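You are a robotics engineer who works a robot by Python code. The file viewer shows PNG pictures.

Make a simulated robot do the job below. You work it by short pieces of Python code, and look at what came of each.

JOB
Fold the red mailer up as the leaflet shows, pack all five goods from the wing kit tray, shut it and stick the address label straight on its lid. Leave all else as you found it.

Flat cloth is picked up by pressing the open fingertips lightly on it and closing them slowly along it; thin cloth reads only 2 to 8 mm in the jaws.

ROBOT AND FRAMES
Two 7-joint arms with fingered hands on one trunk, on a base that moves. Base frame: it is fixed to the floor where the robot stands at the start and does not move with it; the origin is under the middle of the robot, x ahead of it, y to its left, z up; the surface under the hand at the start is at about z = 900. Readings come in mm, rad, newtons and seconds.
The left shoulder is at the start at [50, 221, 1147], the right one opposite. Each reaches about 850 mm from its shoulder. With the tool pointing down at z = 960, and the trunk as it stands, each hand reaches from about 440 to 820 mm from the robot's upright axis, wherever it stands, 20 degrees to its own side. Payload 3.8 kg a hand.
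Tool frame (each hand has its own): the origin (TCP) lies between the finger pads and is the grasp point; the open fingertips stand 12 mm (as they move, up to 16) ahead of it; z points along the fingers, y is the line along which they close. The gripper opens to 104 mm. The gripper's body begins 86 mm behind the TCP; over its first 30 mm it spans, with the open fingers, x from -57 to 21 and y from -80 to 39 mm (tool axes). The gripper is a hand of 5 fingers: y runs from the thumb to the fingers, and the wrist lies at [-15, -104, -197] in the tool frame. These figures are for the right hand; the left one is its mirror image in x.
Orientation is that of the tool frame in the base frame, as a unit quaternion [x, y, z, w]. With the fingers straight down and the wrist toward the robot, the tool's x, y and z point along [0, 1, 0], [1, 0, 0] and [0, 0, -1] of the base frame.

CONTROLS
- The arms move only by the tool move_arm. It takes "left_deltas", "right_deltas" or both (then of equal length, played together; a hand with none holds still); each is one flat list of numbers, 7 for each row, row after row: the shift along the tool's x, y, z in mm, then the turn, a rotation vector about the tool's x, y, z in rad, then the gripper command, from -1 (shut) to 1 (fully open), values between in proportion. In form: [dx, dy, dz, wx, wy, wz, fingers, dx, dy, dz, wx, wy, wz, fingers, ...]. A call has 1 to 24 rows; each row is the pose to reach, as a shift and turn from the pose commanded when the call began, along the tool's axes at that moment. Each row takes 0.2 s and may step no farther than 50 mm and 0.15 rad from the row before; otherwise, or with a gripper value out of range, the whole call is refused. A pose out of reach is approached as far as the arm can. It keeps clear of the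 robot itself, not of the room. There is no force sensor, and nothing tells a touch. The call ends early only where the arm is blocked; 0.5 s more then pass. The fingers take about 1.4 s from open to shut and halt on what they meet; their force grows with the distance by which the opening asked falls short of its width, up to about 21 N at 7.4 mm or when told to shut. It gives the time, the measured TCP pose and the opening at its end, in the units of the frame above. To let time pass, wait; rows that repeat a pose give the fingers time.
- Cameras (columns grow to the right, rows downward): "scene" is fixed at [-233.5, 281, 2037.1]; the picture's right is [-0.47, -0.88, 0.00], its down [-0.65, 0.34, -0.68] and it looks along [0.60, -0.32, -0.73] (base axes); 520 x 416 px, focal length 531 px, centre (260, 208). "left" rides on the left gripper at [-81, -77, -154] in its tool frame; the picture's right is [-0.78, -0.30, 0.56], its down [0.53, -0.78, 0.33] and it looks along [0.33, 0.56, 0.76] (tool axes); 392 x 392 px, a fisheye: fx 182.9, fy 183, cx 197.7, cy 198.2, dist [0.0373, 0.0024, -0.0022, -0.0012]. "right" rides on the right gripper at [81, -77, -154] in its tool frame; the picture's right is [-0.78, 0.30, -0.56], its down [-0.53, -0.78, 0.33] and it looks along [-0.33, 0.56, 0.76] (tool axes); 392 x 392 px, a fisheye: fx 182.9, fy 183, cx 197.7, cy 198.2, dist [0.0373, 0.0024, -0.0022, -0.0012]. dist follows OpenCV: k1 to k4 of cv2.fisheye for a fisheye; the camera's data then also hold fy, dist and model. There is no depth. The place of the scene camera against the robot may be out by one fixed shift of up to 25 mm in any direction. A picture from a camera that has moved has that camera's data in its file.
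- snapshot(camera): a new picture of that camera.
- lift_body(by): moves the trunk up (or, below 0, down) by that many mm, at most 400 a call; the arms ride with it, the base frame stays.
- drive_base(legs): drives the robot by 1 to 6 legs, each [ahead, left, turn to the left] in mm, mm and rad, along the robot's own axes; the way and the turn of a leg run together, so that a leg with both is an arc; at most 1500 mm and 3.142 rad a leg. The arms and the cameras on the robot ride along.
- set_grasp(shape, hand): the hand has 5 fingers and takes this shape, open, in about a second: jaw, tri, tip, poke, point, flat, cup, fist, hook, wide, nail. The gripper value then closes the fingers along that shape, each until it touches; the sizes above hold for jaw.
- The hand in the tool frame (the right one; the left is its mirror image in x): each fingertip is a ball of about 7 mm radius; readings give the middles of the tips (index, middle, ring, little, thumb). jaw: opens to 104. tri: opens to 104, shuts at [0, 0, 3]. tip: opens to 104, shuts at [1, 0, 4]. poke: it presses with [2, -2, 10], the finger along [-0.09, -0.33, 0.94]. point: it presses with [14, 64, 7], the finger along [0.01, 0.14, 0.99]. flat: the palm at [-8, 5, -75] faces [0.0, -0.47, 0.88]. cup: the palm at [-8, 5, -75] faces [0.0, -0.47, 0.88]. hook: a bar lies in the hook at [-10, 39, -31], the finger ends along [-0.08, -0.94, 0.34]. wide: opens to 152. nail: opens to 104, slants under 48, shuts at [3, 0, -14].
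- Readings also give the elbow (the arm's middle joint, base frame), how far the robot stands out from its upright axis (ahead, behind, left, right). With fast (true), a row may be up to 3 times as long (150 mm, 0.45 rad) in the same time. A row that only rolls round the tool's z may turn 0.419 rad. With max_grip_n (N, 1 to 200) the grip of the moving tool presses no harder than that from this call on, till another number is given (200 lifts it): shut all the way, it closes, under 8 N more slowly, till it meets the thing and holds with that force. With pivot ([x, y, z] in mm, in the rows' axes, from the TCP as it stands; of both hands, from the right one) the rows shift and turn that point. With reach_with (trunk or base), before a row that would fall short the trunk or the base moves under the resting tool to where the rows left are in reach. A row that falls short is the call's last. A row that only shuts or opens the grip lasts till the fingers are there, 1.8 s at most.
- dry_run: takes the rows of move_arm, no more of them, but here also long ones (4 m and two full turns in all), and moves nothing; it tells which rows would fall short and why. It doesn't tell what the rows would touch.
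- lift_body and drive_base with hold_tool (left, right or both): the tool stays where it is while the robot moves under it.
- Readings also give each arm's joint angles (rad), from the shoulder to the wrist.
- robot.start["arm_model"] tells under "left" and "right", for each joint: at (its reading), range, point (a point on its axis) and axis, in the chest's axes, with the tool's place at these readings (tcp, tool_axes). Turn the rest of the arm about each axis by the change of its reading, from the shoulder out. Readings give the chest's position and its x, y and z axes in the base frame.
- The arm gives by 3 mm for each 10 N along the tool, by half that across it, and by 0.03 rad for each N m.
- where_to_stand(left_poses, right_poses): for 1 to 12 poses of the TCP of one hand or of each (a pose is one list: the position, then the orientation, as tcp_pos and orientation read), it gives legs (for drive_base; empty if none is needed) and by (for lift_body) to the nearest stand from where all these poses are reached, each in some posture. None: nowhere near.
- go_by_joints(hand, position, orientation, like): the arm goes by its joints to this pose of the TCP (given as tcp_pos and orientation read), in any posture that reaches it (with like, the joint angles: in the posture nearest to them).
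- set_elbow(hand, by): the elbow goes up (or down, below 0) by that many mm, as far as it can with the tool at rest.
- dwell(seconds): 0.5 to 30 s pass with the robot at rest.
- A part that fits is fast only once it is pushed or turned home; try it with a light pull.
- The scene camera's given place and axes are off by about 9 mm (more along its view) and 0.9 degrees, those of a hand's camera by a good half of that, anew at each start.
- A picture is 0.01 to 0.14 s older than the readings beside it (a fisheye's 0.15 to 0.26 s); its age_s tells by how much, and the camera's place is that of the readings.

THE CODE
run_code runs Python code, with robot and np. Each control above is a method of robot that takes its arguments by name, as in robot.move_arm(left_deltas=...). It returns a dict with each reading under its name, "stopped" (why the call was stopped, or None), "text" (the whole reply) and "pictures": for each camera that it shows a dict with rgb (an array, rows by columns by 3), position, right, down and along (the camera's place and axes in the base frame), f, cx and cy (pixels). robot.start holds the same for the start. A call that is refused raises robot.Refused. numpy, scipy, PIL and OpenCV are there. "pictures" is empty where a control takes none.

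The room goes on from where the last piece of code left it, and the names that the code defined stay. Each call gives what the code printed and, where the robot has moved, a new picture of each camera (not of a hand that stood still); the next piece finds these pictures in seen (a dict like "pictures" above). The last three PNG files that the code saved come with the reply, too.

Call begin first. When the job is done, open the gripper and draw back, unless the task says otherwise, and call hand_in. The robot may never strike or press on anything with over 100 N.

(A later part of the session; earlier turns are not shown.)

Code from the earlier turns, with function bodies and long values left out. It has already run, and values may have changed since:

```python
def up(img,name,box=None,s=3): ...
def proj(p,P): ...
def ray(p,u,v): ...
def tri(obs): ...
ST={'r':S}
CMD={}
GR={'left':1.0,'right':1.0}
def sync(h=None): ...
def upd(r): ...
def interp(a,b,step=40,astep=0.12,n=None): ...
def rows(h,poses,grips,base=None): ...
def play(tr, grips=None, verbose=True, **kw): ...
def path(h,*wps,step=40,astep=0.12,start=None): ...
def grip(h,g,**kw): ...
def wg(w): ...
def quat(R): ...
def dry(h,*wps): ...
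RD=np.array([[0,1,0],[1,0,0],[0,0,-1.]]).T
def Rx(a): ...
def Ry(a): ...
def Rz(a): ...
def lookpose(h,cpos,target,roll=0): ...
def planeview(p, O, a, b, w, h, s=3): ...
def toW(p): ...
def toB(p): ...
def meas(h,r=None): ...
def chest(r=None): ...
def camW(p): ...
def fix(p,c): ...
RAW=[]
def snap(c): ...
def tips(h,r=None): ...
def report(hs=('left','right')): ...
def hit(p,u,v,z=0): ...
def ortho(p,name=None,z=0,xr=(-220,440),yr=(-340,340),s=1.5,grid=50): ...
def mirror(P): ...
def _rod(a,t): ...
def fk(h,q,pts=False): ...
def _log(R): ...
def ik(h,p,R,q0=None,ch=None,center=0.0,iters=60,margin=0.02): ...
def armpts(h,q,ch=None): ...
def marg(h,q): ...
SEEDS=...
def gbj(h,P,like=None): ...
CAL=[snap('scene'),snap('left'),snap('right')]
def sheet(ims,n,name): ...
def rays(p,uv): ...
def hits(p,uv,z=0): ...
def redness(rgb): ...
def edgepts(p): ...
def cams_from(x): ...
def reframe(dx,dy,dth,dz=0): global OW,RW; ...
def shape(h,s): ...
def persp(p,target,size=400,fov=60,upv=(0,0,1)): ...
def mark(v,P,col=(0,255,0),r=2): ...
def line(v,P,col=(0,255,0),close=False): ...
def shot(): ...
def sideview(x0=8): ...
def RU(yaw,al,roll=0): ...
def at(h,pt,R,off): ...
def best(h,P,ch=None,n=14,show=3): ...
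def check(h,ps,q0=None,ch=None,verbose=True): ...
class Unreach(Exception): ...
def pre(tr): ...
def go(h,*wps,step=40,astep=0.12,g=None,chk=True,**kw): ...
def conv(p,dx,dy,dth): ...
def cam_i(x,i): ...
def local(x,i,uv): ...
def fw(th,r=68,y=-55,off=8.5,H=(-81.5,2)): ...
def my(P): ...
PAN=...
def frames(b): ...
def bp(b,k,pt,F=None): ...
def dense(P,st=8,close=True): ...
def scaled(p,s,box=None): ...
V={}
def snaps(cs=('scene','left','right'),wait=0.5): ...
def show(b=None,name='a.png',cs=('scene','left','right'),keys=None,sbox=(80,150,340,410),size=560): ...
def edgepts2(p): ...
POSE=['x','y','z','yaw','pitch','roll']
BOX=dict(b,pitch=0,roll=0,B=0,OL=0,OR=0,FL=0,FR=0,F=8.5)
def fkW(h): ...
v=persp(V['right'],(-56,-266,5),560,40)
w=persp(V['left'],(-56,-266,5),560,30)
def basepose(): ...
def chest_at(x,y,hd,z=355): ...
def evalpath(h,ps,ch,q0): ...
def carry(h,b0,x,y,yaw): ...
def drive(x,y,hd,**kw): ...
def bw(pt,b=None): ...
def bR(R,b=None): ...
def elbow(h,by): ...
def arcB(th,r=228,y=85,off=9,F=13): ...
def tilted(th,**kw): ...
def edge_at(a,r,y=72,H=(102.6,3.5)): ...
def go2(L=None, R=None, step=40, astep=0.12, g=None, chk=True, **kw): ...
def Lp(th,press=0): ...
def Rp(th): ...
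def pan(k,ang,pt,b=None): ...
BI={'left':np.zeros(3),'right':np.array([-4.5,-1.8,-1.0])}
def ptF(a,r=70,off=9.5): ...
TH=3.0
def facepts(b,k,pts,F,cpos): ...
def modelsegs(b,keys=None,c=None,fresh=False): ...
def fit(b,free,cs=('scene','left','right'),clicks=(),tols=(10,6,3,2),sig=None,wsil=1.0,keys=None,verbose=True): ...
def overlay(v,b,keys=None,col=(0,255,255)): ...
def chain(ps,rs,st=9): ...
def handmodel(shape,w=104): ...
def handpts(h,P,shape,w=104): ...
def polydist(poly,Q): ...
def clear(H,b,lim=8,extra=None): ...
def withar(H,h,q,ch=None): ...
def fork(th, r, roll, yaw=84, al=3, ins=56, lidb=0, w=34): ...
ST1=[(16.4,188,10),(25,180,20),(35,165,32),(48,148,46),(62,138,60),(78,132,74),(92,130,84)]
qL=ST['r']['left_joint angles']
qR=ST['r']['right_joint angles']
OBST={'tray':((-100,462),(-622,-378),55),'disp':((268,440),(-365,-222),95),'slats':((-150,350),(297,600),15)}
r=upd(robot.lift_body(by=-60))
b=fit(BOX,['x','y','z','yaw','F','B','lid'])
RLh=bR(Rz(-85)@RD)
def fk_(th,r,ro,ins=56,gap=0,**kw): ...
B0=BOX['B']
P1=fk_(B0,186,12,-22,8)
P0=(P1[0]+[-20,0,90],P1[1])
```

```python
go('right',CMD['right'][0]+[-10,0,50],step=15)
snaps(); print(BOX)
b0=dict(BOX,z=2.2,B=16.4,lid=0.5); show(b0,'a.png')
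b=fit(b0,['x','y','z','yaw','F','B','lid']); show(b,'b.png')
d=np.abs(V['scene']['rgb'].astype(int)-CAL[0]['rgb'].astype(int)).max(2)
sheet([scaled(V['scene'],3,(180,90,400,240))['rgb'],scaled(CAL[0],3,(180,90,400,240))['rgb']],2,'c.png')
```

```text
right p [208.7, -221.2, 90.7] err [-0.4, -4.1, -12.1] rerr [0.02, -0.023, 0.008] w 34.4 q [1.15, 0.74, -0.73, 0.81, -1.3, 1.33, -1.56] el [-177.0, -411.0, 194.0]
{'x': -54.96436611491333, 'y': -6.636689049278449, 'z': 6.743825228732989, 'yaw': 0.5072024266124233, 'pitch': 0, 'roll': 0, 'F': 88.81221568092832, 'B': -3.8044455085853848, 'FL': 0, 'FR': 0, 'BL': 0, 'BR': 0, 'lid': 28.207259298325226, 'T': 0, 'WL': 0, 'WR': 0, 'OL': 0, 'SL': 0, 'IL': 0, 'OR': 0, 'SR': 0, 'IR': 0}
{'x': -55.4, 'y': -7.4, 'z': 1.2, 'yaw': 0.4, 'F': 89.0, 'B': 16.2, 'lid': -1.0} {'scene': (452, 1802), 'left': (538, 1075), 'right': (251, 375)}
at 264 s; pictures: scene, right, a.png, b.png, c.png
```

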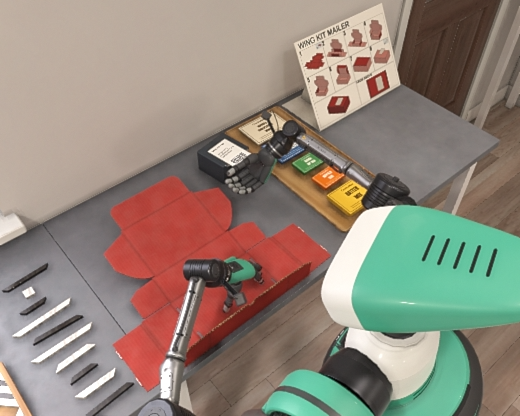

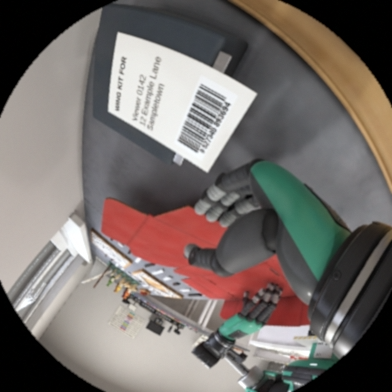

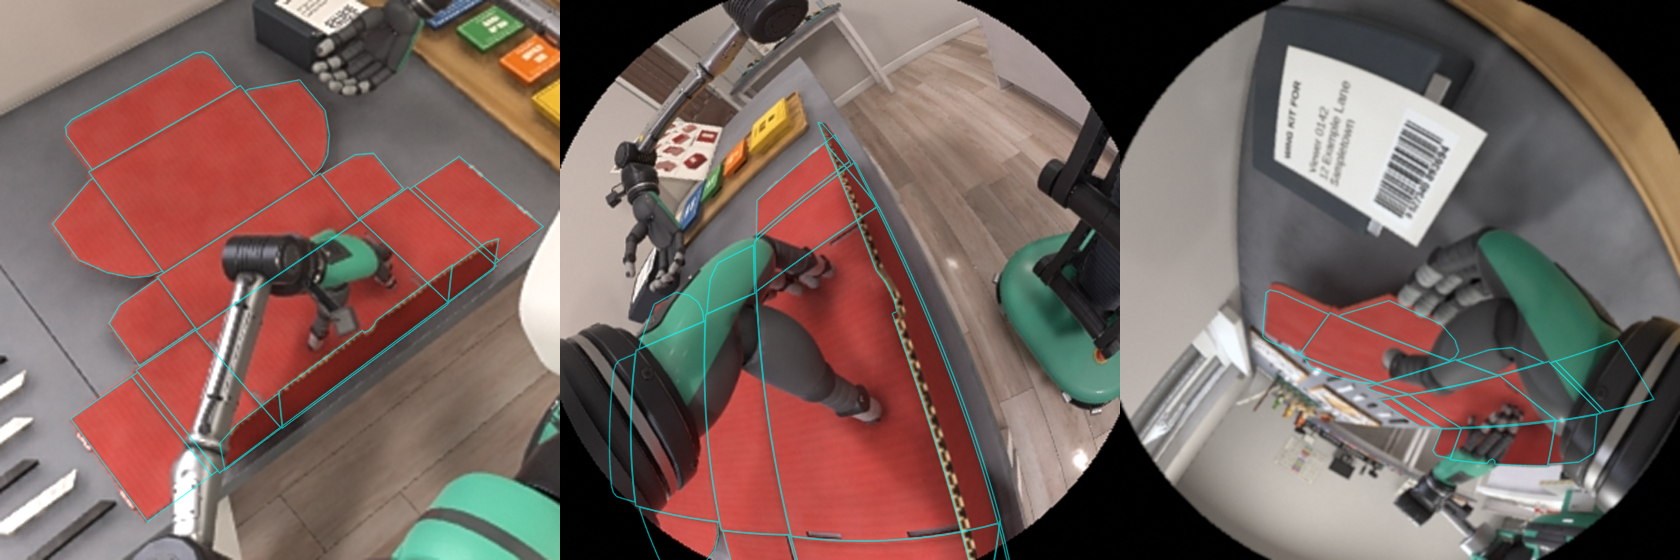

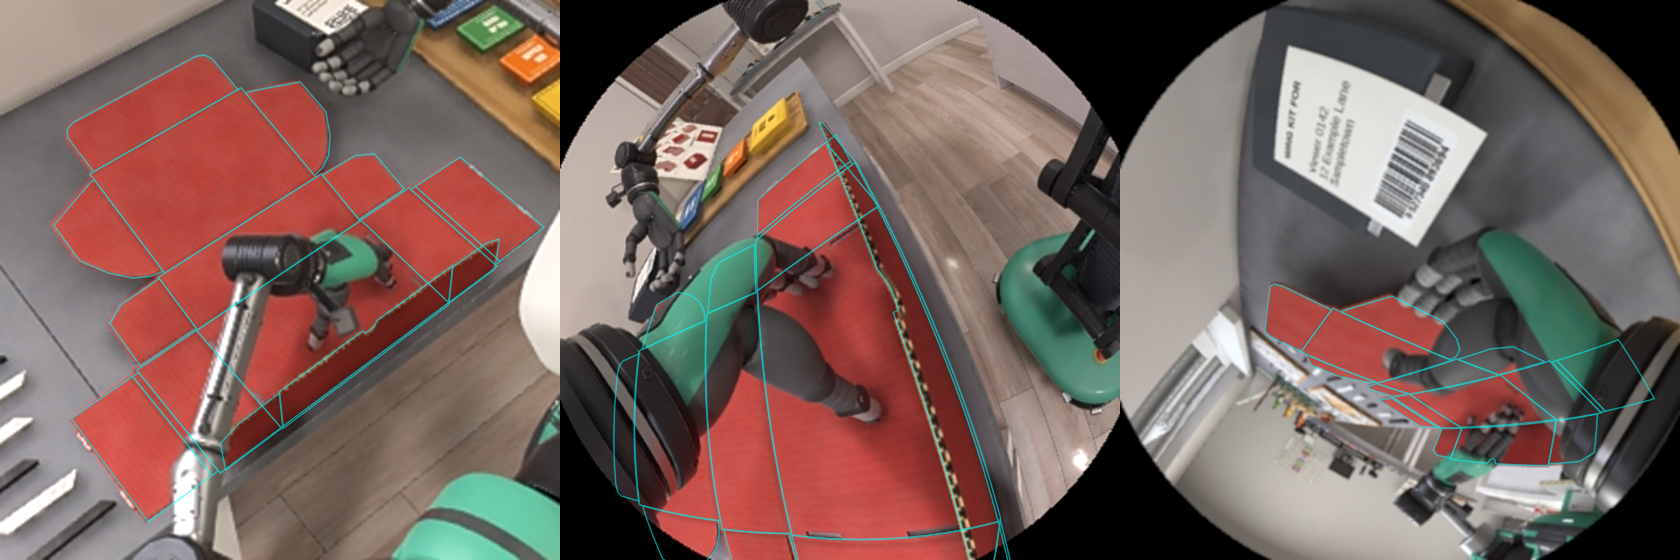

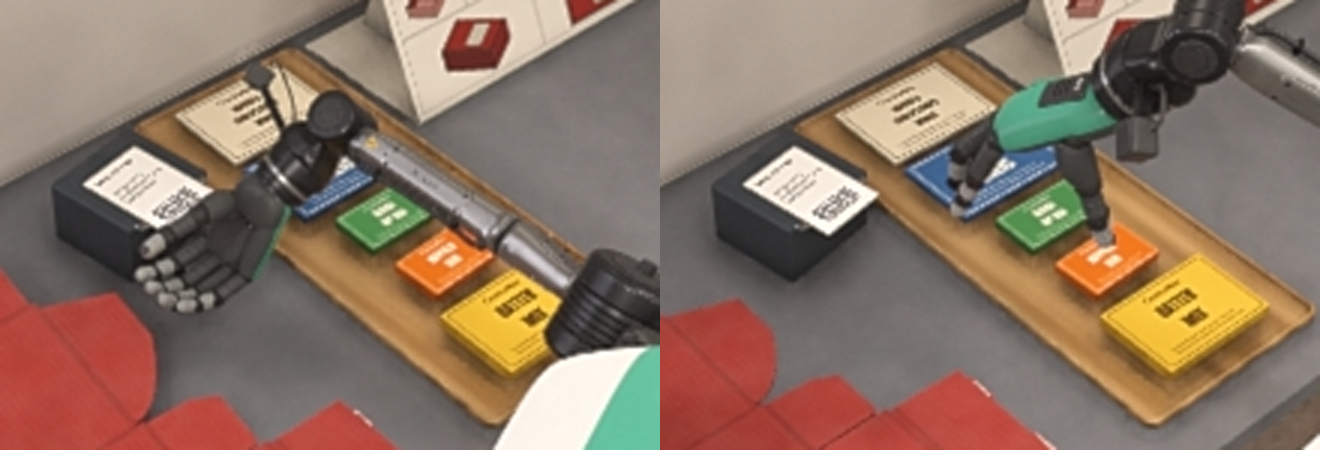

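```python
BOX.update(b); BOX.update(z=2.0,B=16.2,lid=-0.3); sync('right')
def cur_shape(h):
    s=ST['r'][h+'_shape']; return s if s in('jaw','tri','point','poke') else ('tri' if s in('tip','nail') else 'jaw')
def guard(h,ps,w=None,touch=-6.5):
    s=cur_shape(h); w=(GR[h]+1)*52 if w is None else w
    for P in ps[::max(1,len(ps)//12)]+[ps[-1]]:
        for k,S_ in handpts(h,P,s,w).items():
            m=S_[:,0]+S_[:,3]*0.7>-151.5
            lim=touch if k in('index','middle','ring','thumb') else 2
            if m.any() and (S_[m,2]-S_[m,3]).min()<lim: raise Unreach('guard: %s %s in table %.1f at %s'%(h,k,(S_[m,2]-S_[m,3]).min(),P[0]))
            for on,(xr,yr,zt) in OBST.items():
                q=S_[:,:3]; d=(np.linalg.norm(q-np.clip(q,[xr[0],yr[0],-50],[xr[1],yr[1],zt]),axis=1)-S_[:,3]).min()
                if d<3: raise Unreach('guard: %s %s near %s %.1f at %s'%(h,k,on,d,P[0]))
            if (S_[:,0]+S_[:,3]).max()>462: raise Unreach('guard: wall')
_pre=pre
def pre(tr):
    for h in tr: guard(h,tr[h])
    _pre(tr)
def go(h,*wps,step=40,astep=0.12,g=None,chk=True,**kw):
    tr={h:path(h,*wps,step=step,astep=astep)}
    if chk: (pre(tr) if len(tr[h])>1 else guard(h,tr[h]))
    ok=play(tr,None if g is None else {h:g},**kw)
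    if not ok: raise Unreach('stopped')
    return ok
P1=fk_(16.2,186,12,-20,7); print(P1[0],clear(handpts('right',P1,'jaw',34),BOX,15))
P2=fk_(16.2,186,12,54,7); print(P2[0],clear(handpts('right',P2,'jaw',34),BOX,15))
go('right',P1,step=10)
snaps(); report(); print(tips('right'))
v=persp(V['right'],P1[0]+[0,30,-10],560,60); overlay(v,BOX); mark(v,tips('right')); w=persp(V['left'],P1[0],560,40); overlay(w,BOX); mark(w,tips('right'))
sheet([v['rgb'],w['rgb']],2,'a.png')
```

```text
[ 215.46 -214.77   64.72] {}
[ 214.93 -140.77   64.72] {'index-WR': 7.3, 'middle-lid': 13.8, 'middle-WR': 6.2, 'ring-WR': 5.8, 'little-WR': 4.1}
right p [215.7, -215.4, 65.3] err [0.2, -0.7, 0.6] rerr [-0.004, 0.006, -0.005] w 34.4 q [1.16, 0.68, -0.74, 0.69, -1.31, 1.32, -1.64] el [-169.0, -394.0, 192.0]
left p [-77.1, -33.3, 13.1] err [-0.3, -4.4, 5.1] rerr [-0.022, -0.007, -0.006] w 98.9 q [1.13, 0.49, -1.18, 1.73, 1.48, -1.19, -0.61] el [-290.0, 318.0, 162.0]
right p [215.6, -215.5, 65.1] err [0.2, -0.8, 0.4] rerr [-0.004, 0.005, -0.003] w 34.4 q [1.16, 0.68, -0.74, 0.69, -1.31, 1.32, -1.64] el [-169.0, -394.0, 192.0]
[[ 226.23 -213.54   41.88]
 [ 210.98 -212.54   39.67]
 [ 193.95 -213.71   35.49]
 [ 178.66 -223.67   30.64]
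 [ 210.37 -211.45   89.14]]
at 265 s; pictures: scene, right, left, a.png
```

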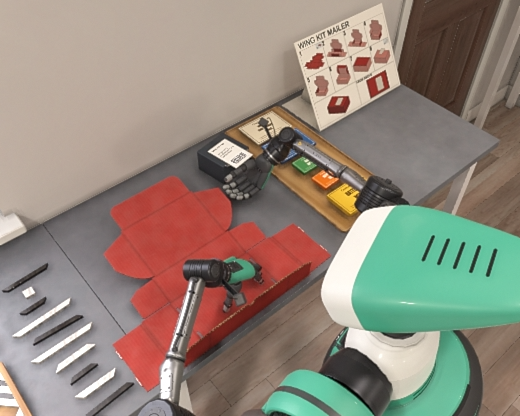

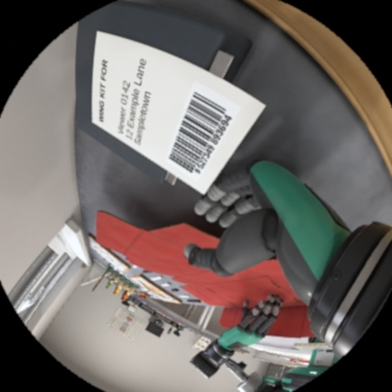

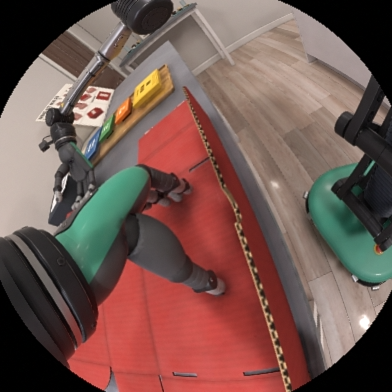

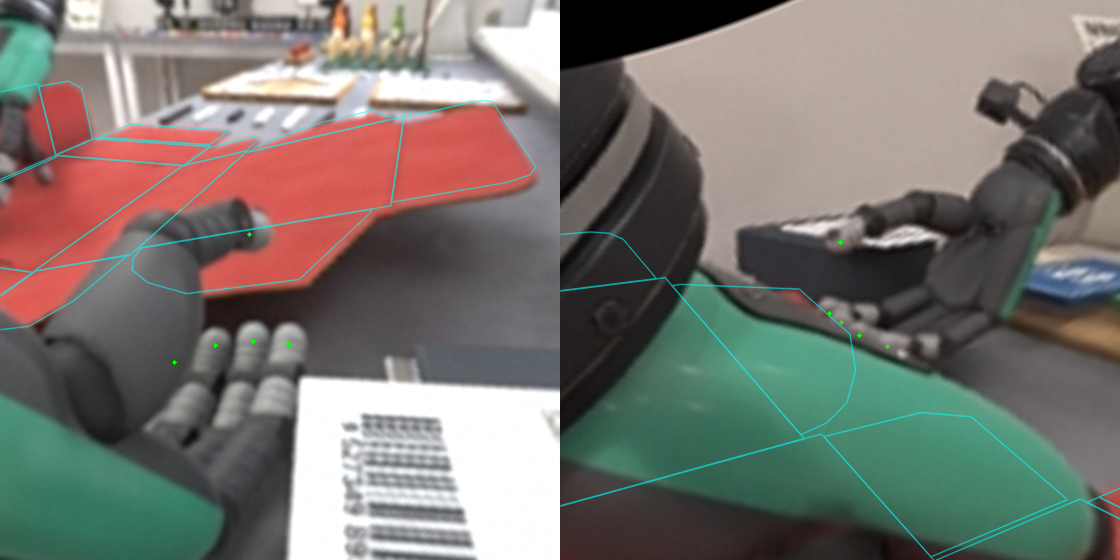

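```python
LABPICS=[fix(p,p['name']) for p in RAW[-6:] if p['name']=='right']
go('right',fk_(16.2,184,12,-18,10),fk_(16.2,182,13,54,10),step=10)
ST1=[(18,182,15),(25,176,22),(35,163,33),(48,148,46)]
go('right',*[fk_(th,r,ro,55) for th,r,ro in ST1],step=10,astep=0.06)
snaps(); b=fit(dict(BOX,B=44,lid=6),POSE+['F','B','lid','WR']); show(b); report()
```

```text
right p [210.6, -138.9, 62.0] err [-1.0, 1.8, 1.2] rerr [0.002, 0.004, 0.001] w 34.4 q [1.1, 0.64, -0.78, 0.88, -1.34, 1.17, -1.49] el [-176.0, -386.0, 177.0]
right p [122.2, -140.3, 131.6] err [-0.0, 0.1, 1.0] rerr [-0.002, 0.001, 0.003] w 35.0 q [0.66, 1.06, -0.6, 1.72, -1.37, 0.61, -1.57] el [-271.0, -492.0, 168.0]
{'x': -55.6, 'y': -5.1, 'z': 3.8, 'yaw': 0.2, 'pitch': -0.7, 'roll': -0.1, 'F': 89.5, 'B': 43.5, 'lid': 5.4, 'WR': 2.0} {'scene': (442, 1789), 'left': (640, 1202), 'right': (357, 539)}
left p [-77.2, -33.6, 13.3] err [-0.4, -4.8, 5.3] rerr [-0.018, -0.003, -0.008] w 94.9 q [1.13, 0.49, -1.18, 1.73, 1.48, -1.19, -0.6] el [-290.0, 318.0, 162.0]
right p [122.5, -140.1, 131.2] err [0.2, 0.2, 0.6] rerr [-0.002, 0.002, 0.004] w 34.9 q [0.66, 1.05, -0.6, 1.71, -1.37, 0.61, -1.57] el [-271.0, -492.0, 168.0]
at 272 s; pictures: scene, right, left, a.png
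```

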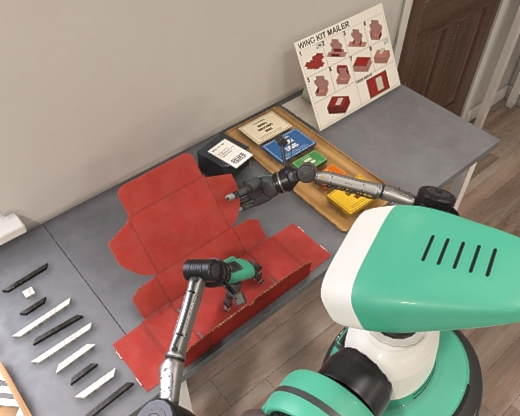

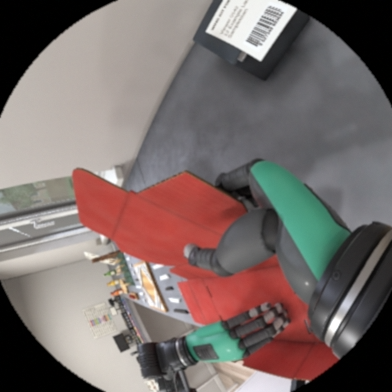

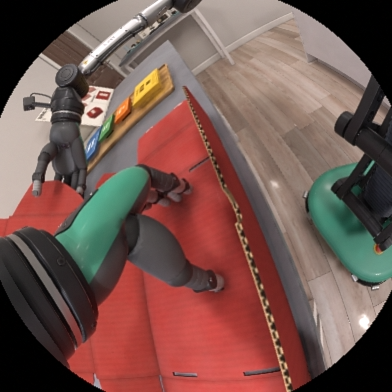

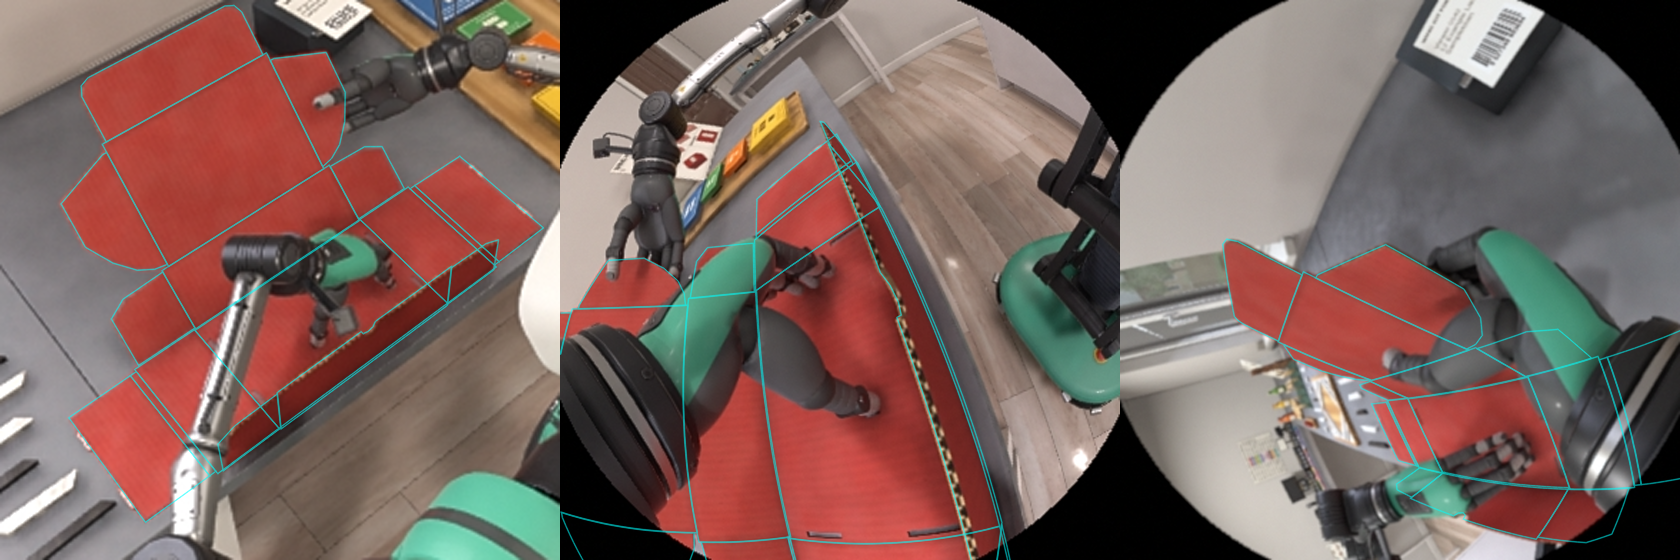

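```python
ST2=[(62,140,60),(78,135,74),(95,133,84)]
HL=handpts('left',meas('left'),'jaw',98); HL=withar(HL,'left',ST['r']['left_joint angles'])
for th,r,ro in ST2:
    print(th,clear(handpts('right',fk_(th,r,ro,55),'jaw',34),dict(BOX,B=th-3,lid=7),extra=HL),clear(HL,dict(BOX,B=th-3,lid=8),20))
go('right',*[fk_(th,r,ro,55) for th,r,ro in ST2],step=10,astep=0.06)
snaps(); b=fit(dict(BOX,B=91,lid=7),POSE+['F','B','lid','WR']); show(b,sbox=(60,120,340,400)); report()
```

```text
62 {'index-WR': 1.1, 'middle-WR': -0.3, 'ring-WR': -1.4, 'little-WR': -3.5} {'index-base': 0.5, 'index-table': 4.0, 'middle-base': -0.5, 'middle-table': 3.0, 'ring-base': 3.6, 'ring-table': 7.1, 'thumb-base': -0.5, 'thumb-table': 3.0}
78 {'index-WR': 1.1, 'middle-WR': -0.7, 'ring-WR': -2.4, 'little-WR': -5.0} {'index-base': 0.5, 'index-table': 4.0, 'middle-base': -0.5, 'middle-table': 3.0, 'ring-base': 3.6, 'ring-table': 7.1, 'thumb-base': -0.5, 'thumb-table': 3.0}
95 {'index-WR': 2.2, 'middle-WR': -1.0, 'ring-WR': -4.8, 'little-BR': 7.1, 'little-WR': -8.4} {'index-base': 0.5, 'index-table': 4.0, 'middle-base': -0.5, 'middle-table': 3.0, 'ring-base': 3.6, 'ring-table': 7.1, 'thumb-base': -0.5, 'thumb-table': 3.0, 'wrist-lid': 19.8}
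right p [0.5, -140.5, 149.2] err [-0.5, 0.7, 2.1] rerr [-0.0, -0.001, 0.005] w 35.2 q [-0.18, 0.84, 0.05, 2.14, -1.18, 0.32, -2.53] el [-399.0, -493.0, 96.0]
{'x': -55.4, 'y': -8.2, 'z': 2.7, 'yaw': 0.0, 'pitch': 0.0, 'roll': -0.4, 'F': 87.7, 'B': 91.7, 'lid': 6.0, 'WR': 5.5} {'scene': (419, 1701), 'left': (705, 1157), 'right': (409, 634)}
left p [-76.8, -33.3, 13.4] err [-0.0, -4.5, 5.4] rerr [-0.023, -0.009, -0.006] w 93.5 q [1.13, 0.49, -1.18, 1.73, 1.48, -1.19, -0.6] el [-290.0, 318.0, 162.0]
right p [0.5, -140.8, 149.2] err [-0.5, 0.4, 2.1] rerr [0.001, 0.002, 0.004] w 35.2 q [-0.18, 0.84, 0.05, 2.14, -1.18, 0.32, -2.53] el [-399.0, -492.0, 95.0]
at 279 s; pictures: scene, right, a.png
```

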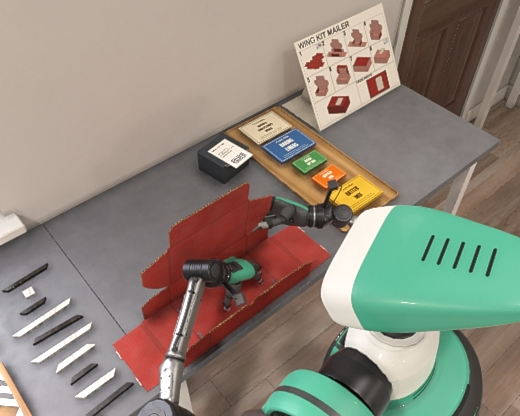

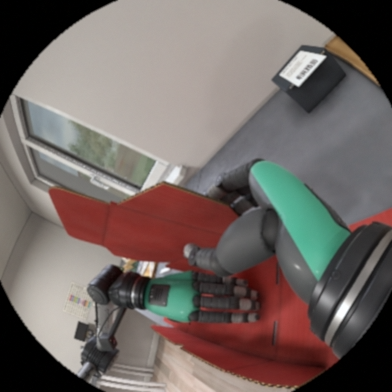

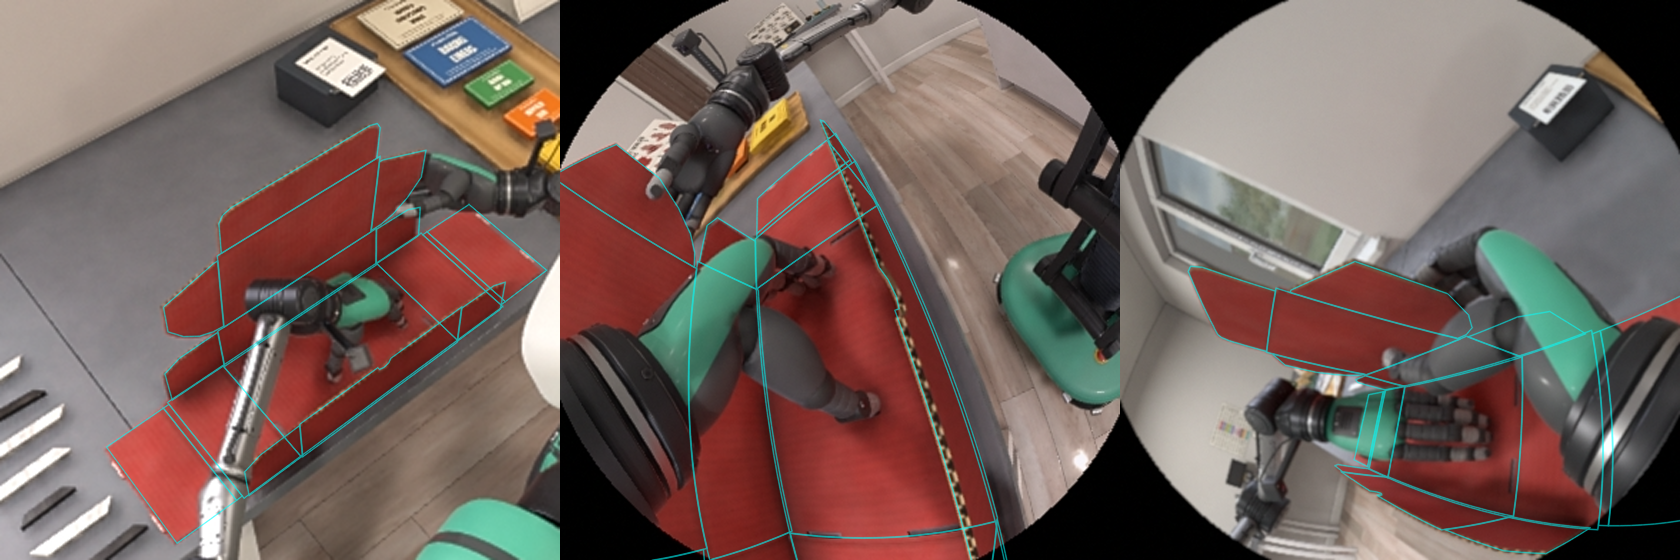

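```python
BOX.update(x=-55.4,y=-7,yaw=0.2,z=2.0)
PH=(bw((-32,232,12.5)),bR(Rz(-88)@RD))
q,e,er=ik('left',*PH); print(q,e,er)
HL=withar(handpts('left',PH,'jaw',60),'left',q)
for B_ in (70,100,115,130): print(B_,clear(HL,dict(BOX,B=B_,lid=7),20))
ST3=[(95,133,84),(105,130,90),(115,127,96),(124,124,100),(132,121,103)]
q=ST['r']['right_joint angles']
for th,r,ro in ST3:
    P=fk_(th,r,ro,55); q,e,er=ik('right',*P,q); print(th,P[0],np.round(q,2),round(e,1),clear(withar(handpts('right',P,'jaw',34),'right',q),dict(BOX,B=th-3,lid=7),15))
```

```text
[ 1.05  0.99 -0.99  1.65  1.85 -1.39 -1.21] 0.0012190112586410663 7.842244603684454e-06
70 {'index-OL': -1.3, 'index-SL': 4.7, 'index-IL': 11.8, 'index-table': 2.2, 'middle-OL': -2.3, 'middle-SL': 3.6, 'middle-IL': 10.9, 'middle-table': 1.2, 'ring-OL': 1.7, 'ring-SL': 6.4, 'ring-IL': 12.9, 'ring-table': 5.2, 'little-OL': 17.7, 'little-SL': 19.4, 'thumb-IL': -0.3, 'thumb-table': 3.2, 'thumb-slats': 26.5}
100 {'index-OL': -1.3, 'index-SL': 4.7, 'index-IL': 11.8, 'index-table': 2.2, 'middle-OL': -2.3, 'middle-SL': 3.6, 'middle-IL': 10.9, 'middle-table': 1.2, 'ring-OL': 1.7, 'ring-SL': 6.4, 'ring-IL': 12.9, 'ring-table': 5.2, 'little-OL': 17.7, 'little-SL': 19.4, 'thumb-IL': -0.3, 'thumb-table': 3.2, 'thumb-slats': 26.5}
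115 {'index-OL': -1.3, 'index-SL': 4.7, 'index-IL': 11.8, 'index-table': 2.2, 'middle-OL': -2.3, 'middle-SL': 3.6, 'middle-IL': 10.9, 'middle-table': 1.2, 'ring-OL': 1.7, 'ring-SL': 6.4, 'ring-IL': 12.9, 'ring-table': 5.2, 'little-OL': 17.7, 'little-SL': 19.4, 'thumb-IL': -0.3, 'thumb-table': 3.2, 'thumb-slats': 26.5}
130 {'index-OL': -1.3, 'index-SL': 4.7, 'index-IL': 11.8, 'index-table': 2.2, 'middle-WL': 11.0, 'middle-OL': -2.3, 'middle-SL': 3.6, 'middle-IL': 10.9, 'middle-table': 1.2, 'ring-WL': 16.3, 'ring-OL': 1.7, 'ring-SL': 6.4, 'ring-IL': 12.9, 'ring-table': 5.2, 'little-BL': 14.4, 'little-OL': 17.7, 'little-SL': 19.4, 'thumb-IL': -0.3, 'thumb-table': 3.2, 'thumb-slats': 26.5, 'palm-WL': 15.1}
95 [   0.54 -140.99  147.08] [-0.19  0.84  0.06  2.15 -1.18  0.32 -2.53] 0.0 {'index-lid': 13.4, 'index-WR': 2.3, 'middle-lid': 8.9, 'middle-WR': -1.0, 'ring-lid': 9.8, 'ring-WR': -4.7, 'little-BR': 7.1, 'little-WR': -8.5}
105 [ -22.77 -141.07  138.68] [-0.26  0.64  0.13  2.17 -1.15  0.43 -2.77] 0.1 {'index-lid': 13.9, 'index-WR': 2.8, 'middle-lid': 8.7, 'middle-WR': -1.4, 'ring-lid': 9.5, 'ring-WR': -6.3, 'little-BR': 3.8, 'little-WR': -5.9}
115 [ -43.92 -141.14  126.6 ] [-0.3   0.42  0.19  2.17 -1.16  0.59 -2.98] 0.0 {'index-lid': 14.3, 'index-WR': 3.3, 'middle-lid': 8.6, 'middle-WR': -1.7, 'ring-lid': 9.4, 'ring-WR': -7.8, 'little-BR': 1.4, 'little-WR': -3.3}
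124 [ -60.27 -141.2   113.22] [-0.13 -0.27  0.48  2.17 -1.6   1.23 -2.98] 1.8 {'index-lid': 14.8, 'index-WR': 4.2, 'middle-lid': 8.4, 'middle-WR': -2.2, 'ring-BR': 11.8, 'ring-lid': 9.4, 'ring-WR': -8.0, 'little-BR': 0.8, 'little-WR': 0.1, 'wrist-table': 9.0}
132 [ -72.4  -141.24   99.51] [-0.08 -0.38  0.57  2.19 -1.66  1.37 -2.98] 17.0 {'index-WR': 5.2, 'middle-lid': 8.2, 'middle-WR': -2.7, 'ring-BR': 8.8, 'ring-lid': 9.6, 'ring-WR': -7.9, 'little-BR': 2.0, 'little-WR': 3.6, 'palm-IR': 13.6, 'wrist-IR': 6.4, 'wrist-table': -10.2}
at 279 s; pictures: none, as the robot has not moved
```

```python
go('right',*[fk_(th,r,ro,55) for th,r,ro in [(85,134,78),(72,138,70)]],step=10,astep=0.06)
elbow('right',110)
go('left',CMD['left'][0]+[0,0,30],bw((-25,-10,130)),step=25)
go('left',(PH[0]+[0,0,110],PH[1]),g=wg(60)); go('left',PH[0]+[0,0,14]); go('left',PH[0]+[0,0,-4.5],step=6)
snaps(); b=fit(dict(BOX,B=70,lid=3),POSE+['F','B','lid','WR']); show(b,sbox=(60,120,340,400)); report(); print(tips('left'))
```

```text
right p [58.8, -139.9, 150.9] err [0.6, 0.9, 2.2] rerr [-0.001, 0.005, 0.001] w 35.2 q [0.21, 1.16, -0.32, 2.0, -1.2, 0.22, -2.06] el [-327.0, -523.0, 169.0]
right p [58.7, -140.0, 150.5] err [0.5, 0.8, 1.8] rerr [-0.002, 0.004, -0.002] w 35.4 q [0.44, 1.31, -0.63, 2.0, -0.49, 0.1, -2.67] el [-312.0, -535.0, 214.0]
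left p [-79.3, -18.7, 130.1] err [1.0, -1.7, 0.1] rerr [-0.012, -0.003, -0.002] w 99.2 q [1.3, 0.49, -1.04, 1.78, 1.62, -1.39, -0.49] el [-272.0, 321.0, 209.0]
left p [-86.8, 222.0, 123.4] err [1.4, -2.9, 0.9] rerr [-0.018, -0.0, 0.001] w 60.2 q [1.18, 0.96, -0.84, 1.67, 1.92, -1.59, -1.05] el [-379.0, 415.0, 218.0]
left p [-86.1, 222.1, 24.8] err [2.1, -2.8, -1.7] rerr [-0.014, 0.001, 0.001] w 60.3 q [1.03, 0.97, -0.92, 1.65, 1.84, -1.43, -1.19] el [-392.0, 413.0, 193.0]
left p [-86.8, 219.9, 14.7] err [1.5, -5.0, 6.7] rerr [-0.005, -0.006, 0.003] w 60.7 q [1.0, 0.97, -0.93, 1.65, 1.82, -1.41, -1.2] el [-390.0, 415.0, 190.0]
{'x': -57.4, 'y': -3.9, 'z': 3.4, 'yaw': -0.7, 'pitch': -0.1, 'roll': -0.1, 'F': 85.8, 'B': 68.2, 'lid': 2.9, 'WR': 0.6} {'scene': (384, 1564), 'left': (416, 530), 'right': (409, 561)}
left p [-86.7, 220.0, 14.5] err [1.5, -4.8, 6.5] rerr [-0.007, -0.005, -0.001] w 60.1 q [1.0, 0.97, -0.93, 1.65, 1.82, -1.41, -1.2] el [-395.0, 415.0, 187.0]
right p [58.6, -141.1, 150.8] err [0.4, -0.3, 2.1] rerr [-0.0, 0.006, -0.002] w 35.4 q [0.44, 1.31, -0.62, 2.0, -0.49, 0.11, -2.67] el [-311.0, -536.0, 209.0]
[[-91.37 182.51   9.92]
 [-74.21 183.77  10.8 ]
 [-58.48 182.69  14.8 ]
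 [-43.93 182.62  26.68]
 [-88.26 258.89  11.04]]
at 291 s; pictures: scene, right, left, a.png
```

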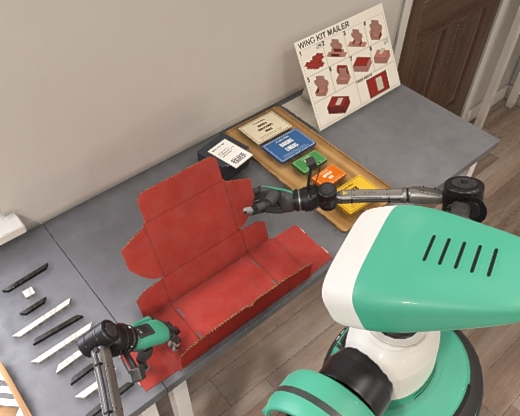

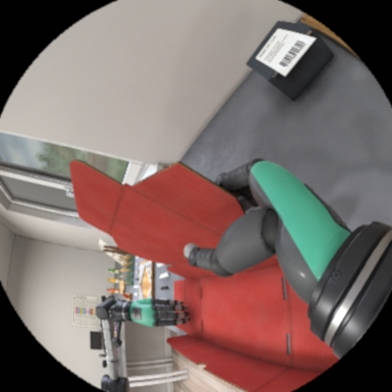

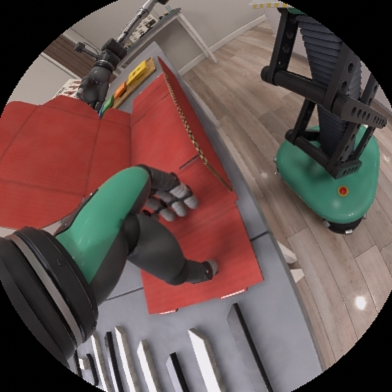

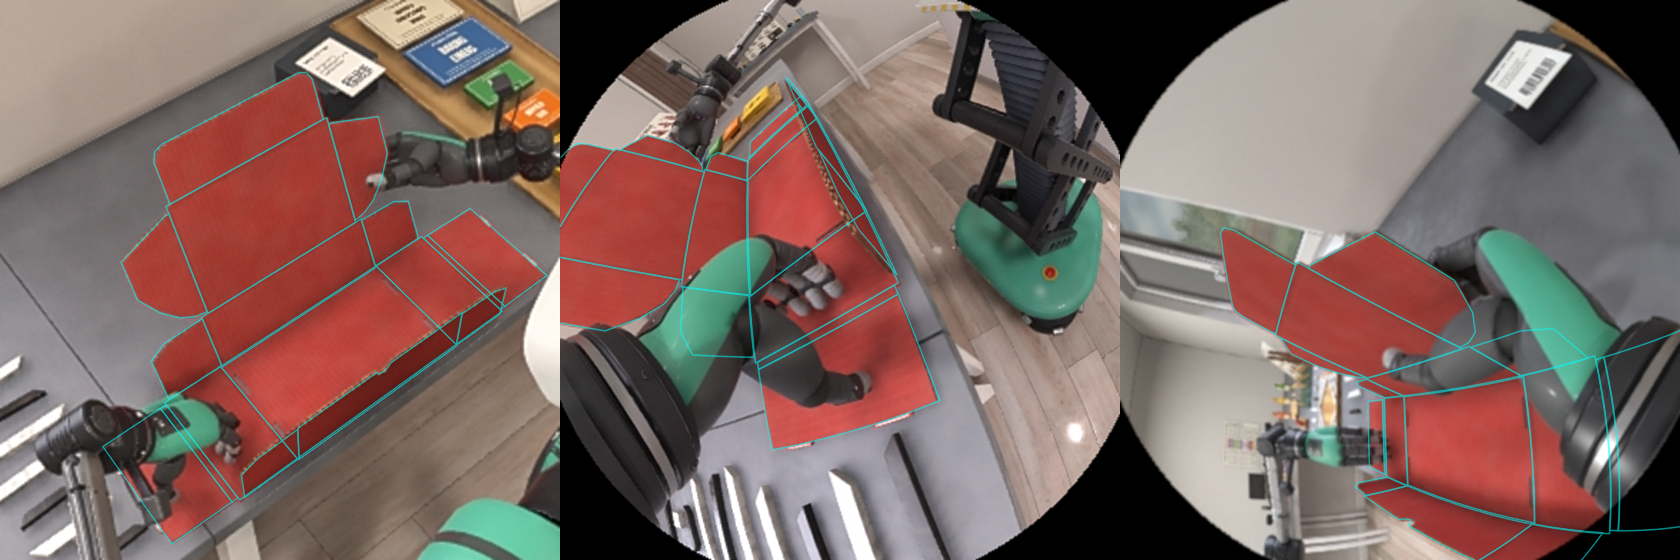

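```python
BOX.update(x=-56.8,y=-5,yaw=-0.5,z=2.0)
def touchpose(h,P,shape_,w,b,keys,parts,d,pen=0.5):
    # slide pose along d until the parts just touch the panels
    F=frames(b); d=np.array(d,float)/np.linalg.norm(d); p=P[0]-d*40
    for i in range(200):
        H=handpts(h,(p,P[1]),shape_,w); S_=np.vstack([H[k] for k in parts])
        m=min((polydist(PAN[k][3],(S_[:,:3]-F[k][1])@F[k][0])-S_[:,3]).min() for k in keys)
        if m<-pen+0.15: break
        p=p+d*max(0.1,(m+pen)*0.8)
    return (p,P[1])
def fork2(B_,r,roll,beta,yaw,w,ins=58,lid=7):
    bb=dict(BOX,B=B_,lid=lid,WR=3); R=Rx(-beta)@Ry(-roll)@RU(yaw,3,0)
    c=bp(bb,'lid',(81.5+r,-186+ins,-8.8)); P=(c-R@np.array([-28,w/2+8,0.]),R)
    n=frames(bb)['lid'][0][:,2]
    return touchpose('right',P,'jaw',w,bb,['lid','WR'],['index','middle','ring','little'],n),bb
for roll,beta,yaw in [(80,0,84),(80,8,84),(72,8,90),(85,10,75)]:
    L=[fork2(B_,r,ro,be,yw,w) for B_,r,ro,be,yw,w in [(80,126,74,beta/3,84,40),(92,128,roll,beta/1.5,yaw,48),(104,128,roll,beta,yaw,56),(116,126,roll,beta,yaw,62),(128,124,roll,beta,yaw,66)]]
    print(roll,beta,yaw); ok,q=check('right',path('right',*[l[0] for l in L]))
    print(robot.dry_run(right_deltas=rows('right',[l[0] for l in L],[0]*5))['text'].split('\n')[0][:200])
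    print('  ',L[-1][0][0],clear(withar(handpts('right',L[-1][0],'jaw',66),'right',q),L[-1][1],10))
```

```text
80 0 84
  check right True margin,joint,row (0.0, 7, 4) q end [-0.61, 1.05, 0.24, 2.4, -0.59, 0.08, -3.0]
every row is in reach
   [ -74.   -133.96  149.13] {'little-WR': -0.4, 'thumb-lid': 2.2, 'thumb-WR': -8.5}
80 8 84
  check right True margin,joint,row (0.04, 7, 4) q end [-0.81, 1.25, 0.43, 2.46, -0.58, -0.05, -2.96]
every row is in reach
   [ -77.19 -129.08  145.72] {'little-WR': -0.4, 'thumb-lid': -3.0, 'thumb-WR': -9.7}
72 8 90
  IK fail right row 3 of 6 e 14 0.05 [2.33, 1.54, -2.57, 2.31, -0.17, -0.1, -3.0]
  check right False margin,joint,row (0.0, 3, 2) q end [2.33, 1.54, -2.57, 2.31, -0.17, -0.1, -3.0]
every row is in reach
   [ -74.08 -125.53  147.74] {'little-WR': -0.4, 'thumb-lid': -3.7, 'thumb-WR': -3.7}
85 10 75
  check right True margin,joint,row (0.0, 7, 4) q end [-0.58, 0.93, 0.2, 2.4, -0.75, 0.12, -3.0]
every row is in reach
   [ -77.85 -132.86  144.96] {'little-WR': -0.4, 'thumb-lid': 2.4, 'thumb-WR': -11.1}
at 291 s; pictures: scene
```

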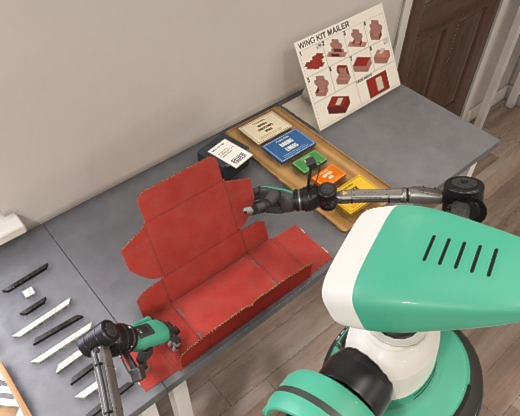

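```python
go('right',fk_(60,140,60,55),fk_(56,140,58,55),step=10,astep=0.06)
go('right',fk_(56,140,58,-25),step=15)
snaps(); b=fit(dict(BOX,B=60,lid=0),POSE+['F','B','lid','WR'])
def poke_lid(B_,r,Y,R,shape_='point',lid=4,pen=0.5):
    bb=dict(BOX,B=B_,lid=lid); c=bp(bb,'lid',(81.5+r,Y,-8.8)); n=frames(bb)['lid'][0][:,2]
    return touchpose('right',at('right',c,R,shape_),shape_,0,bb,['lid','B'],['index'],n,pen),bb
for yaw,pit in [(105,0),(110,-20),(120,-15),(100,-30),(115,-35)]:
    q=SEEDS[0]; print('--',yaw,pit)
    for B_ in (58,75,95,112,128):
        tilt=max(88-B_,-12); R=Ry(tilt)@Rz(yaw)@Ry(pit)@RD
        P,bb=poke_lid(B_,118,-92,R); q,e,er=ik('right',*P,q,center=0.2)
        print(B_,np.round(q,1),round(e),'%.2f'%marg('right',q),{k:v for k,v in clear(withar(handpts('right',P,'point'),'right',q),bb,10).items() if k!='index-lid'})
```

```text
right p [93.8, -139.3, 135.7] err [-0.4, 1.3, 0.3] rerr [0.003, 0.003, 0.002] w 35.4 q [1.04, 1.3, -1.22, 1.85, -0.7, 0.19, -2.21] el [-276.0, -524.0, 237.0]
right p [93.1, -220.2, 135.9] err [-0.5, 0.5, 0.5] rerr [0.003, 0.003, 0.002] w 35.4 q [0.74, 1.42, -0.92, 1.78, -0.34, 0.38, -2.57] el [-312.0, -541.0, 251.0]
{'x': -57.4, 'y': -4.0, 'z': 2.9, 'yaw': -0.7, 'pitch': -0.4, 'roll': -0.1, 'F': 85.7, 'B': 59.4, 'lid': 0.6, 'WR': 0.6} {'scene': (399, 1526), 'left': (398, 527), 'right': (383, 482)}
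-- 105 0
58 [ 1.6  0.2 -1.   0.1  1.7 -2.  -1.4] 38 0.02 {'index-WR': 9.6, 'thumb-lid': 8.7, 'thumb-WR': 6.1}
75 [ 1.6  0.2 -0.8  0.1  1.5 -1.9 -1.6] 17 0.02 {'index-WR': 9.5, 'thumb-lid': 8.7, 'thumb-WR': 6.2}
95 [ 1.7  0.2 -0.8  0.1  1.4 -1.8 -1.7] 87 0.02 {'index-WR': 9.5, 'thumb-lid': 8.8, 'thumb-WR': 6.2}
112 [ 1.7  0.2 -0.8  0.1  1.4 -1.9 -1.7] 121 0.02 {}
128 [ 1.7  0.1 -0.8  0.1  1.4 -1.9 -1.8] 141 0.02 {}
-- 110 -20
58 [ 1.4  0.3 -0.8  0.2  1.9 -2.  -1.4] 44 0.02 {'index-WR': 9.7, 'wrist-disp': 17.2}
75 [ 1.4  0.4 -0.8  0.5  2.  -1.9 -1.5] 0 0.12 {'index-WR': 9.6}
95 [ 1.1  0.8 -0.7  1.3  2.  -1.6 -1.4] 0 0.45 {'index-WR': 9.6}
112 [ 1.   0.9 -0.7  1.6  2.  -1.5 -1.4] 0 0.55 {}
128 [ 0.8  0.9 -0.6  1.7  2.  -1.4 -1.3] 0 0.60 {}
-- 120 -15
58 [ 1.5  0.2 -0.9  0.1  1.9 -2.  -1.5] 51 0.02 {'wrist-disp': 12.4}
75 [ 1.5  0.2 -0.9  0.1  1.8 -2.  -1.7] 11 0.02 {}
95 [ 1.6  0.2 -0.6  0.1  1.4 -2.  -2. ] 46 0.02 {}
112 [ 1.6  0.2 -0.6  0.1  1.4 -2.  -2. ] 78 0.02 {}
128 [ 1.6  0.2 -0.7  0.1  1.5 -2.  -2. ] 98 0.02 {}
-- 100 -30
58 [ 1.2  0.4 -0.5  0.5  1.9 -1.9 -1.2] 21 0.13 {'index-WR': 6.0, 'thumb-WR': 4.3}
75 [ 1.1  0.6 -0.5  0.9  2.  -1.7 -1.2] 0 0.33 {'index-WR': 6.0, 'thumb-WR': 4.4}
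95 [ 0.8  0.7 -0.4  1.4  2.  -1.5 -1.3] 0 0.53 {'index-WR': 6.0, 'thumb-WR': 4.4}
112 [ 0.6  0.8 -0.3  1.6  1.9 -1.4 -1.3] 0 0.60 {'index-WR': 9.9, 'thumb-WR': 4.6}
128 [ 0.5  0.8 -0.2  1.8  1.9 -1.4 -1.3] 0 0.64 {'thumb-WR': 2.7}
-- 115 -35
58 [ 1.2  0.4 -0.5  0.5  2.1 -1.9 -1.3] 53 0.08 {'wrist-disp': -20.5}
75 [ 1.2  0.4 -0.5  0.5  1.9 -2.  -1.5] 19 0.04 {}
95 [ 1.1  0.6 -0.6  1.   2.1 -1.7 -1.6] 0 0.28 {}
112 [ 0.9  0.7 -0.6  1.3  2.1 -1.6 -1.6] 0 0.38 {}
128 [ 0.8  0.8 -0.5  1.4  2.1 -1.6 -1.5] 0 0.43 {}
at 295 s; pictures: scene, right
```

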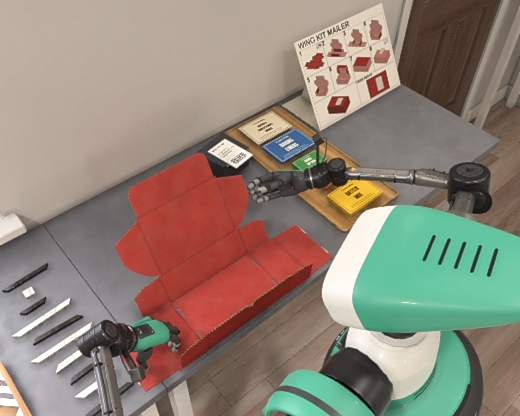

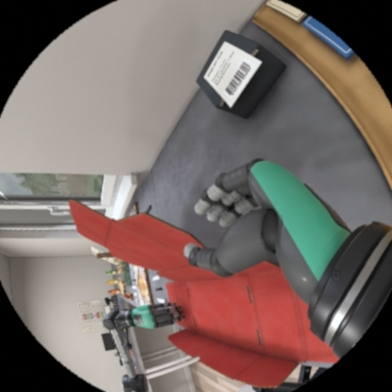

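```python
BOX.update(x=-57.2,y=-4.5,yaw=-0.6,B=59.4,lid=0.5,F=86)
res_=[]
for cn,ch in [('now',chest()),('b',chest_at(-480,-110,15,293))]:
  for yaw in (95,100,106):
    for pit in (-10,-20,-30):
      for tl in (15,24,32):
        R=Ry(tl)@Rz(yaw)@Ry(pit)@RD; P,bb=poke_lid(58,120,-102,R,lid=0.5)
        q,e,er=ik('right',*P,np.array([1.2,0.5,-0.6,0.8,1.9,-1.7,-1.2]),ch,center=0.2,iters=30)
        if e>1: continue
        c={k:v for k,v in clear(withar(handpts('right',P,'point'),'right',q,ch),bb,8).items() if not k.startswith('index')}
        res_.append((cn,yaw,pit,tl,round(marg('right',q),2),c))
for r_ in res_:
    if min(list(r_[5].values())+[9])>-1: print(r_)
```

```text
('now', 95, -30, 24, 0.24, {'thumb-WR': -0.4, 'palm-WR': 2.4})
('now', 100, -30, 15, 0.16, {'thumb-WR': 3.1, 'palm-WR': 1.3})
('b', 95, -10, 32, 0.12, {'thumb-WR': 0.2, 'palm-WR': 6.7})
('b', 95, -20, 32, 0.24, {'thumb-WR': 0.5})
('b', 95, -30, 24, 0.38, {'thumb-WR': -0.4, 'palm-WR': 2.4})
('b', 95, -30, 32, 0.32, {'thumb-WR': 0.6})
('b', 100, -10, 24, 0.16, {'thumb-WR': 1.1, 'palm-WR': 2.4})
('b', 100, -20, 24, 0.22, {'thumb-WR': 1.9, 'palm-WR': 5.5})
('b', 100, -30, 15, 0.34, {'thumb-WR': 3.1, 'palm-WR': 1.3})
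('b', 100, -30, 24, 0.27, {'thumb-WR': 3.1})
('b', 100, -30, 32, 0.2, {'thumb-WR': 4.2})
('b', 106, -10, 15, 0.17, {'thumb-WR': 6.0, 'palm-WR': -0.3})
('b', 106, -20, 15, 0.19, {'thumb-WR': 5.5, 'palm-WR': 3.2})
('b', 106, -30, 15, 0.19, {'thumb-WR': 6.4})
at 295 s; pictures: none, as the robot has not moved
```

```python
OBST['label']=((230,365),(-342,-238),92)
go('right',(np.array([40,-280,260.]),RU(70,15,-20)))
shape('right','point')
P=(np.array([20,-300,290.]),Rz(70)@Ry(-15)@RD); qs=best('right',P)
q,e,er=ik('right',*P,SEEDS[0],center=0.3); print(q,e)
gbj('right',P,q)
def Rpk(B_): return Ry(np.interp(B_,[58,75,95,128],[18,10,-2,-12]))@Rz(np.interp(B_,[58,80,128],[100,105,105]))@Ry(np.interp(B_,[58,128],[-30,-22]))@RD
P1,bb=poke_lid(58,118,-102,Rpk(58),lid=0.5); n=frames(bb)['lid'][0][:,2]
Pa=(P1[0]-n*10+[0,-115,20],P1[1]); Pb=(P1[0]-n*10+[0,-100,0],P1[1]); Pc=(P1[0]-n*10,P1[1])
tr=path('right',(Pa[0]+[-20,-20,110],Pa[1]),Pa,Pb,Pc); q=np.array(ST['r']['right_joint angles'])
for P in tr:
    q,e,er=ik('right',*P,q); print(P[0],round(e),clear(withar(handpts('right',P,'point'),'right',q),BOX,10))
```

```text
right p [40.8, -280.2, 261.7] err [0.8, -0.2, 1.7] rerr [-0.0, 0.005, 0.004] w 35.4 q [1.04, 1.61, -0.63, 1.93, -1.18, 1.19, -0.9] el [-343.0, -555.0, 304.0]
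    [1.69, 1.41, -1.13, 1.63, 2.22, -1.36, -0.72] m0.64 el [-297.0, -538.0, 304.0]
    [1.56, 1.4, -0.97, 1.63, -0.94, 1.38, 2.44] m0.57 el [-294.0, -537.0, 298.0]
    [1.1, 1.26, -0.38, 1.63, 2.02, -1.51, -0.63] m0.49 el [-273.0, -524.0, 260.0]
[ 1.18  1.31 -0.5   1.63  2.07 -1.47 -0.65] 3.979673682846523e-13
right p [18.4, -300.1, 289.5] err [-1.6, -0.1, -0.5] rerr [-0.001, -0.001, 0.001] w 96.0 q [1.16, 1.3, -0.46, 1.64, 2.06, -1.48, -0.63] el [-274.0, -527.0, 268.0]
[  32.33 -299.08  272.53] 0 {}
[  44.66 -298.17  255.06] 0 {}
[  56.99 -297.25  237.58] 0 {}
[  69.32 -296.34  220.11] 0 {}
[  81.65 -295.42  202.64] 0 {}
[  93.98 -294.5   185.17] 6 {}
[ 100.64 -287.84  148.5 ] 9 {}
[ 107.31 -281.17  111.84] 26 {}
[ 113.98 -274.5    75.17] 35 {}
[ 113.98 -259.5    55.17] 35 {}
[ 113.98 -226.17   55.17] 27 {}
[ 113.98 -192.84   55.17] 22 {}
[ 113.98 -159.5    55.17] 15 {}
at 304 s; pictures: scene, right
```

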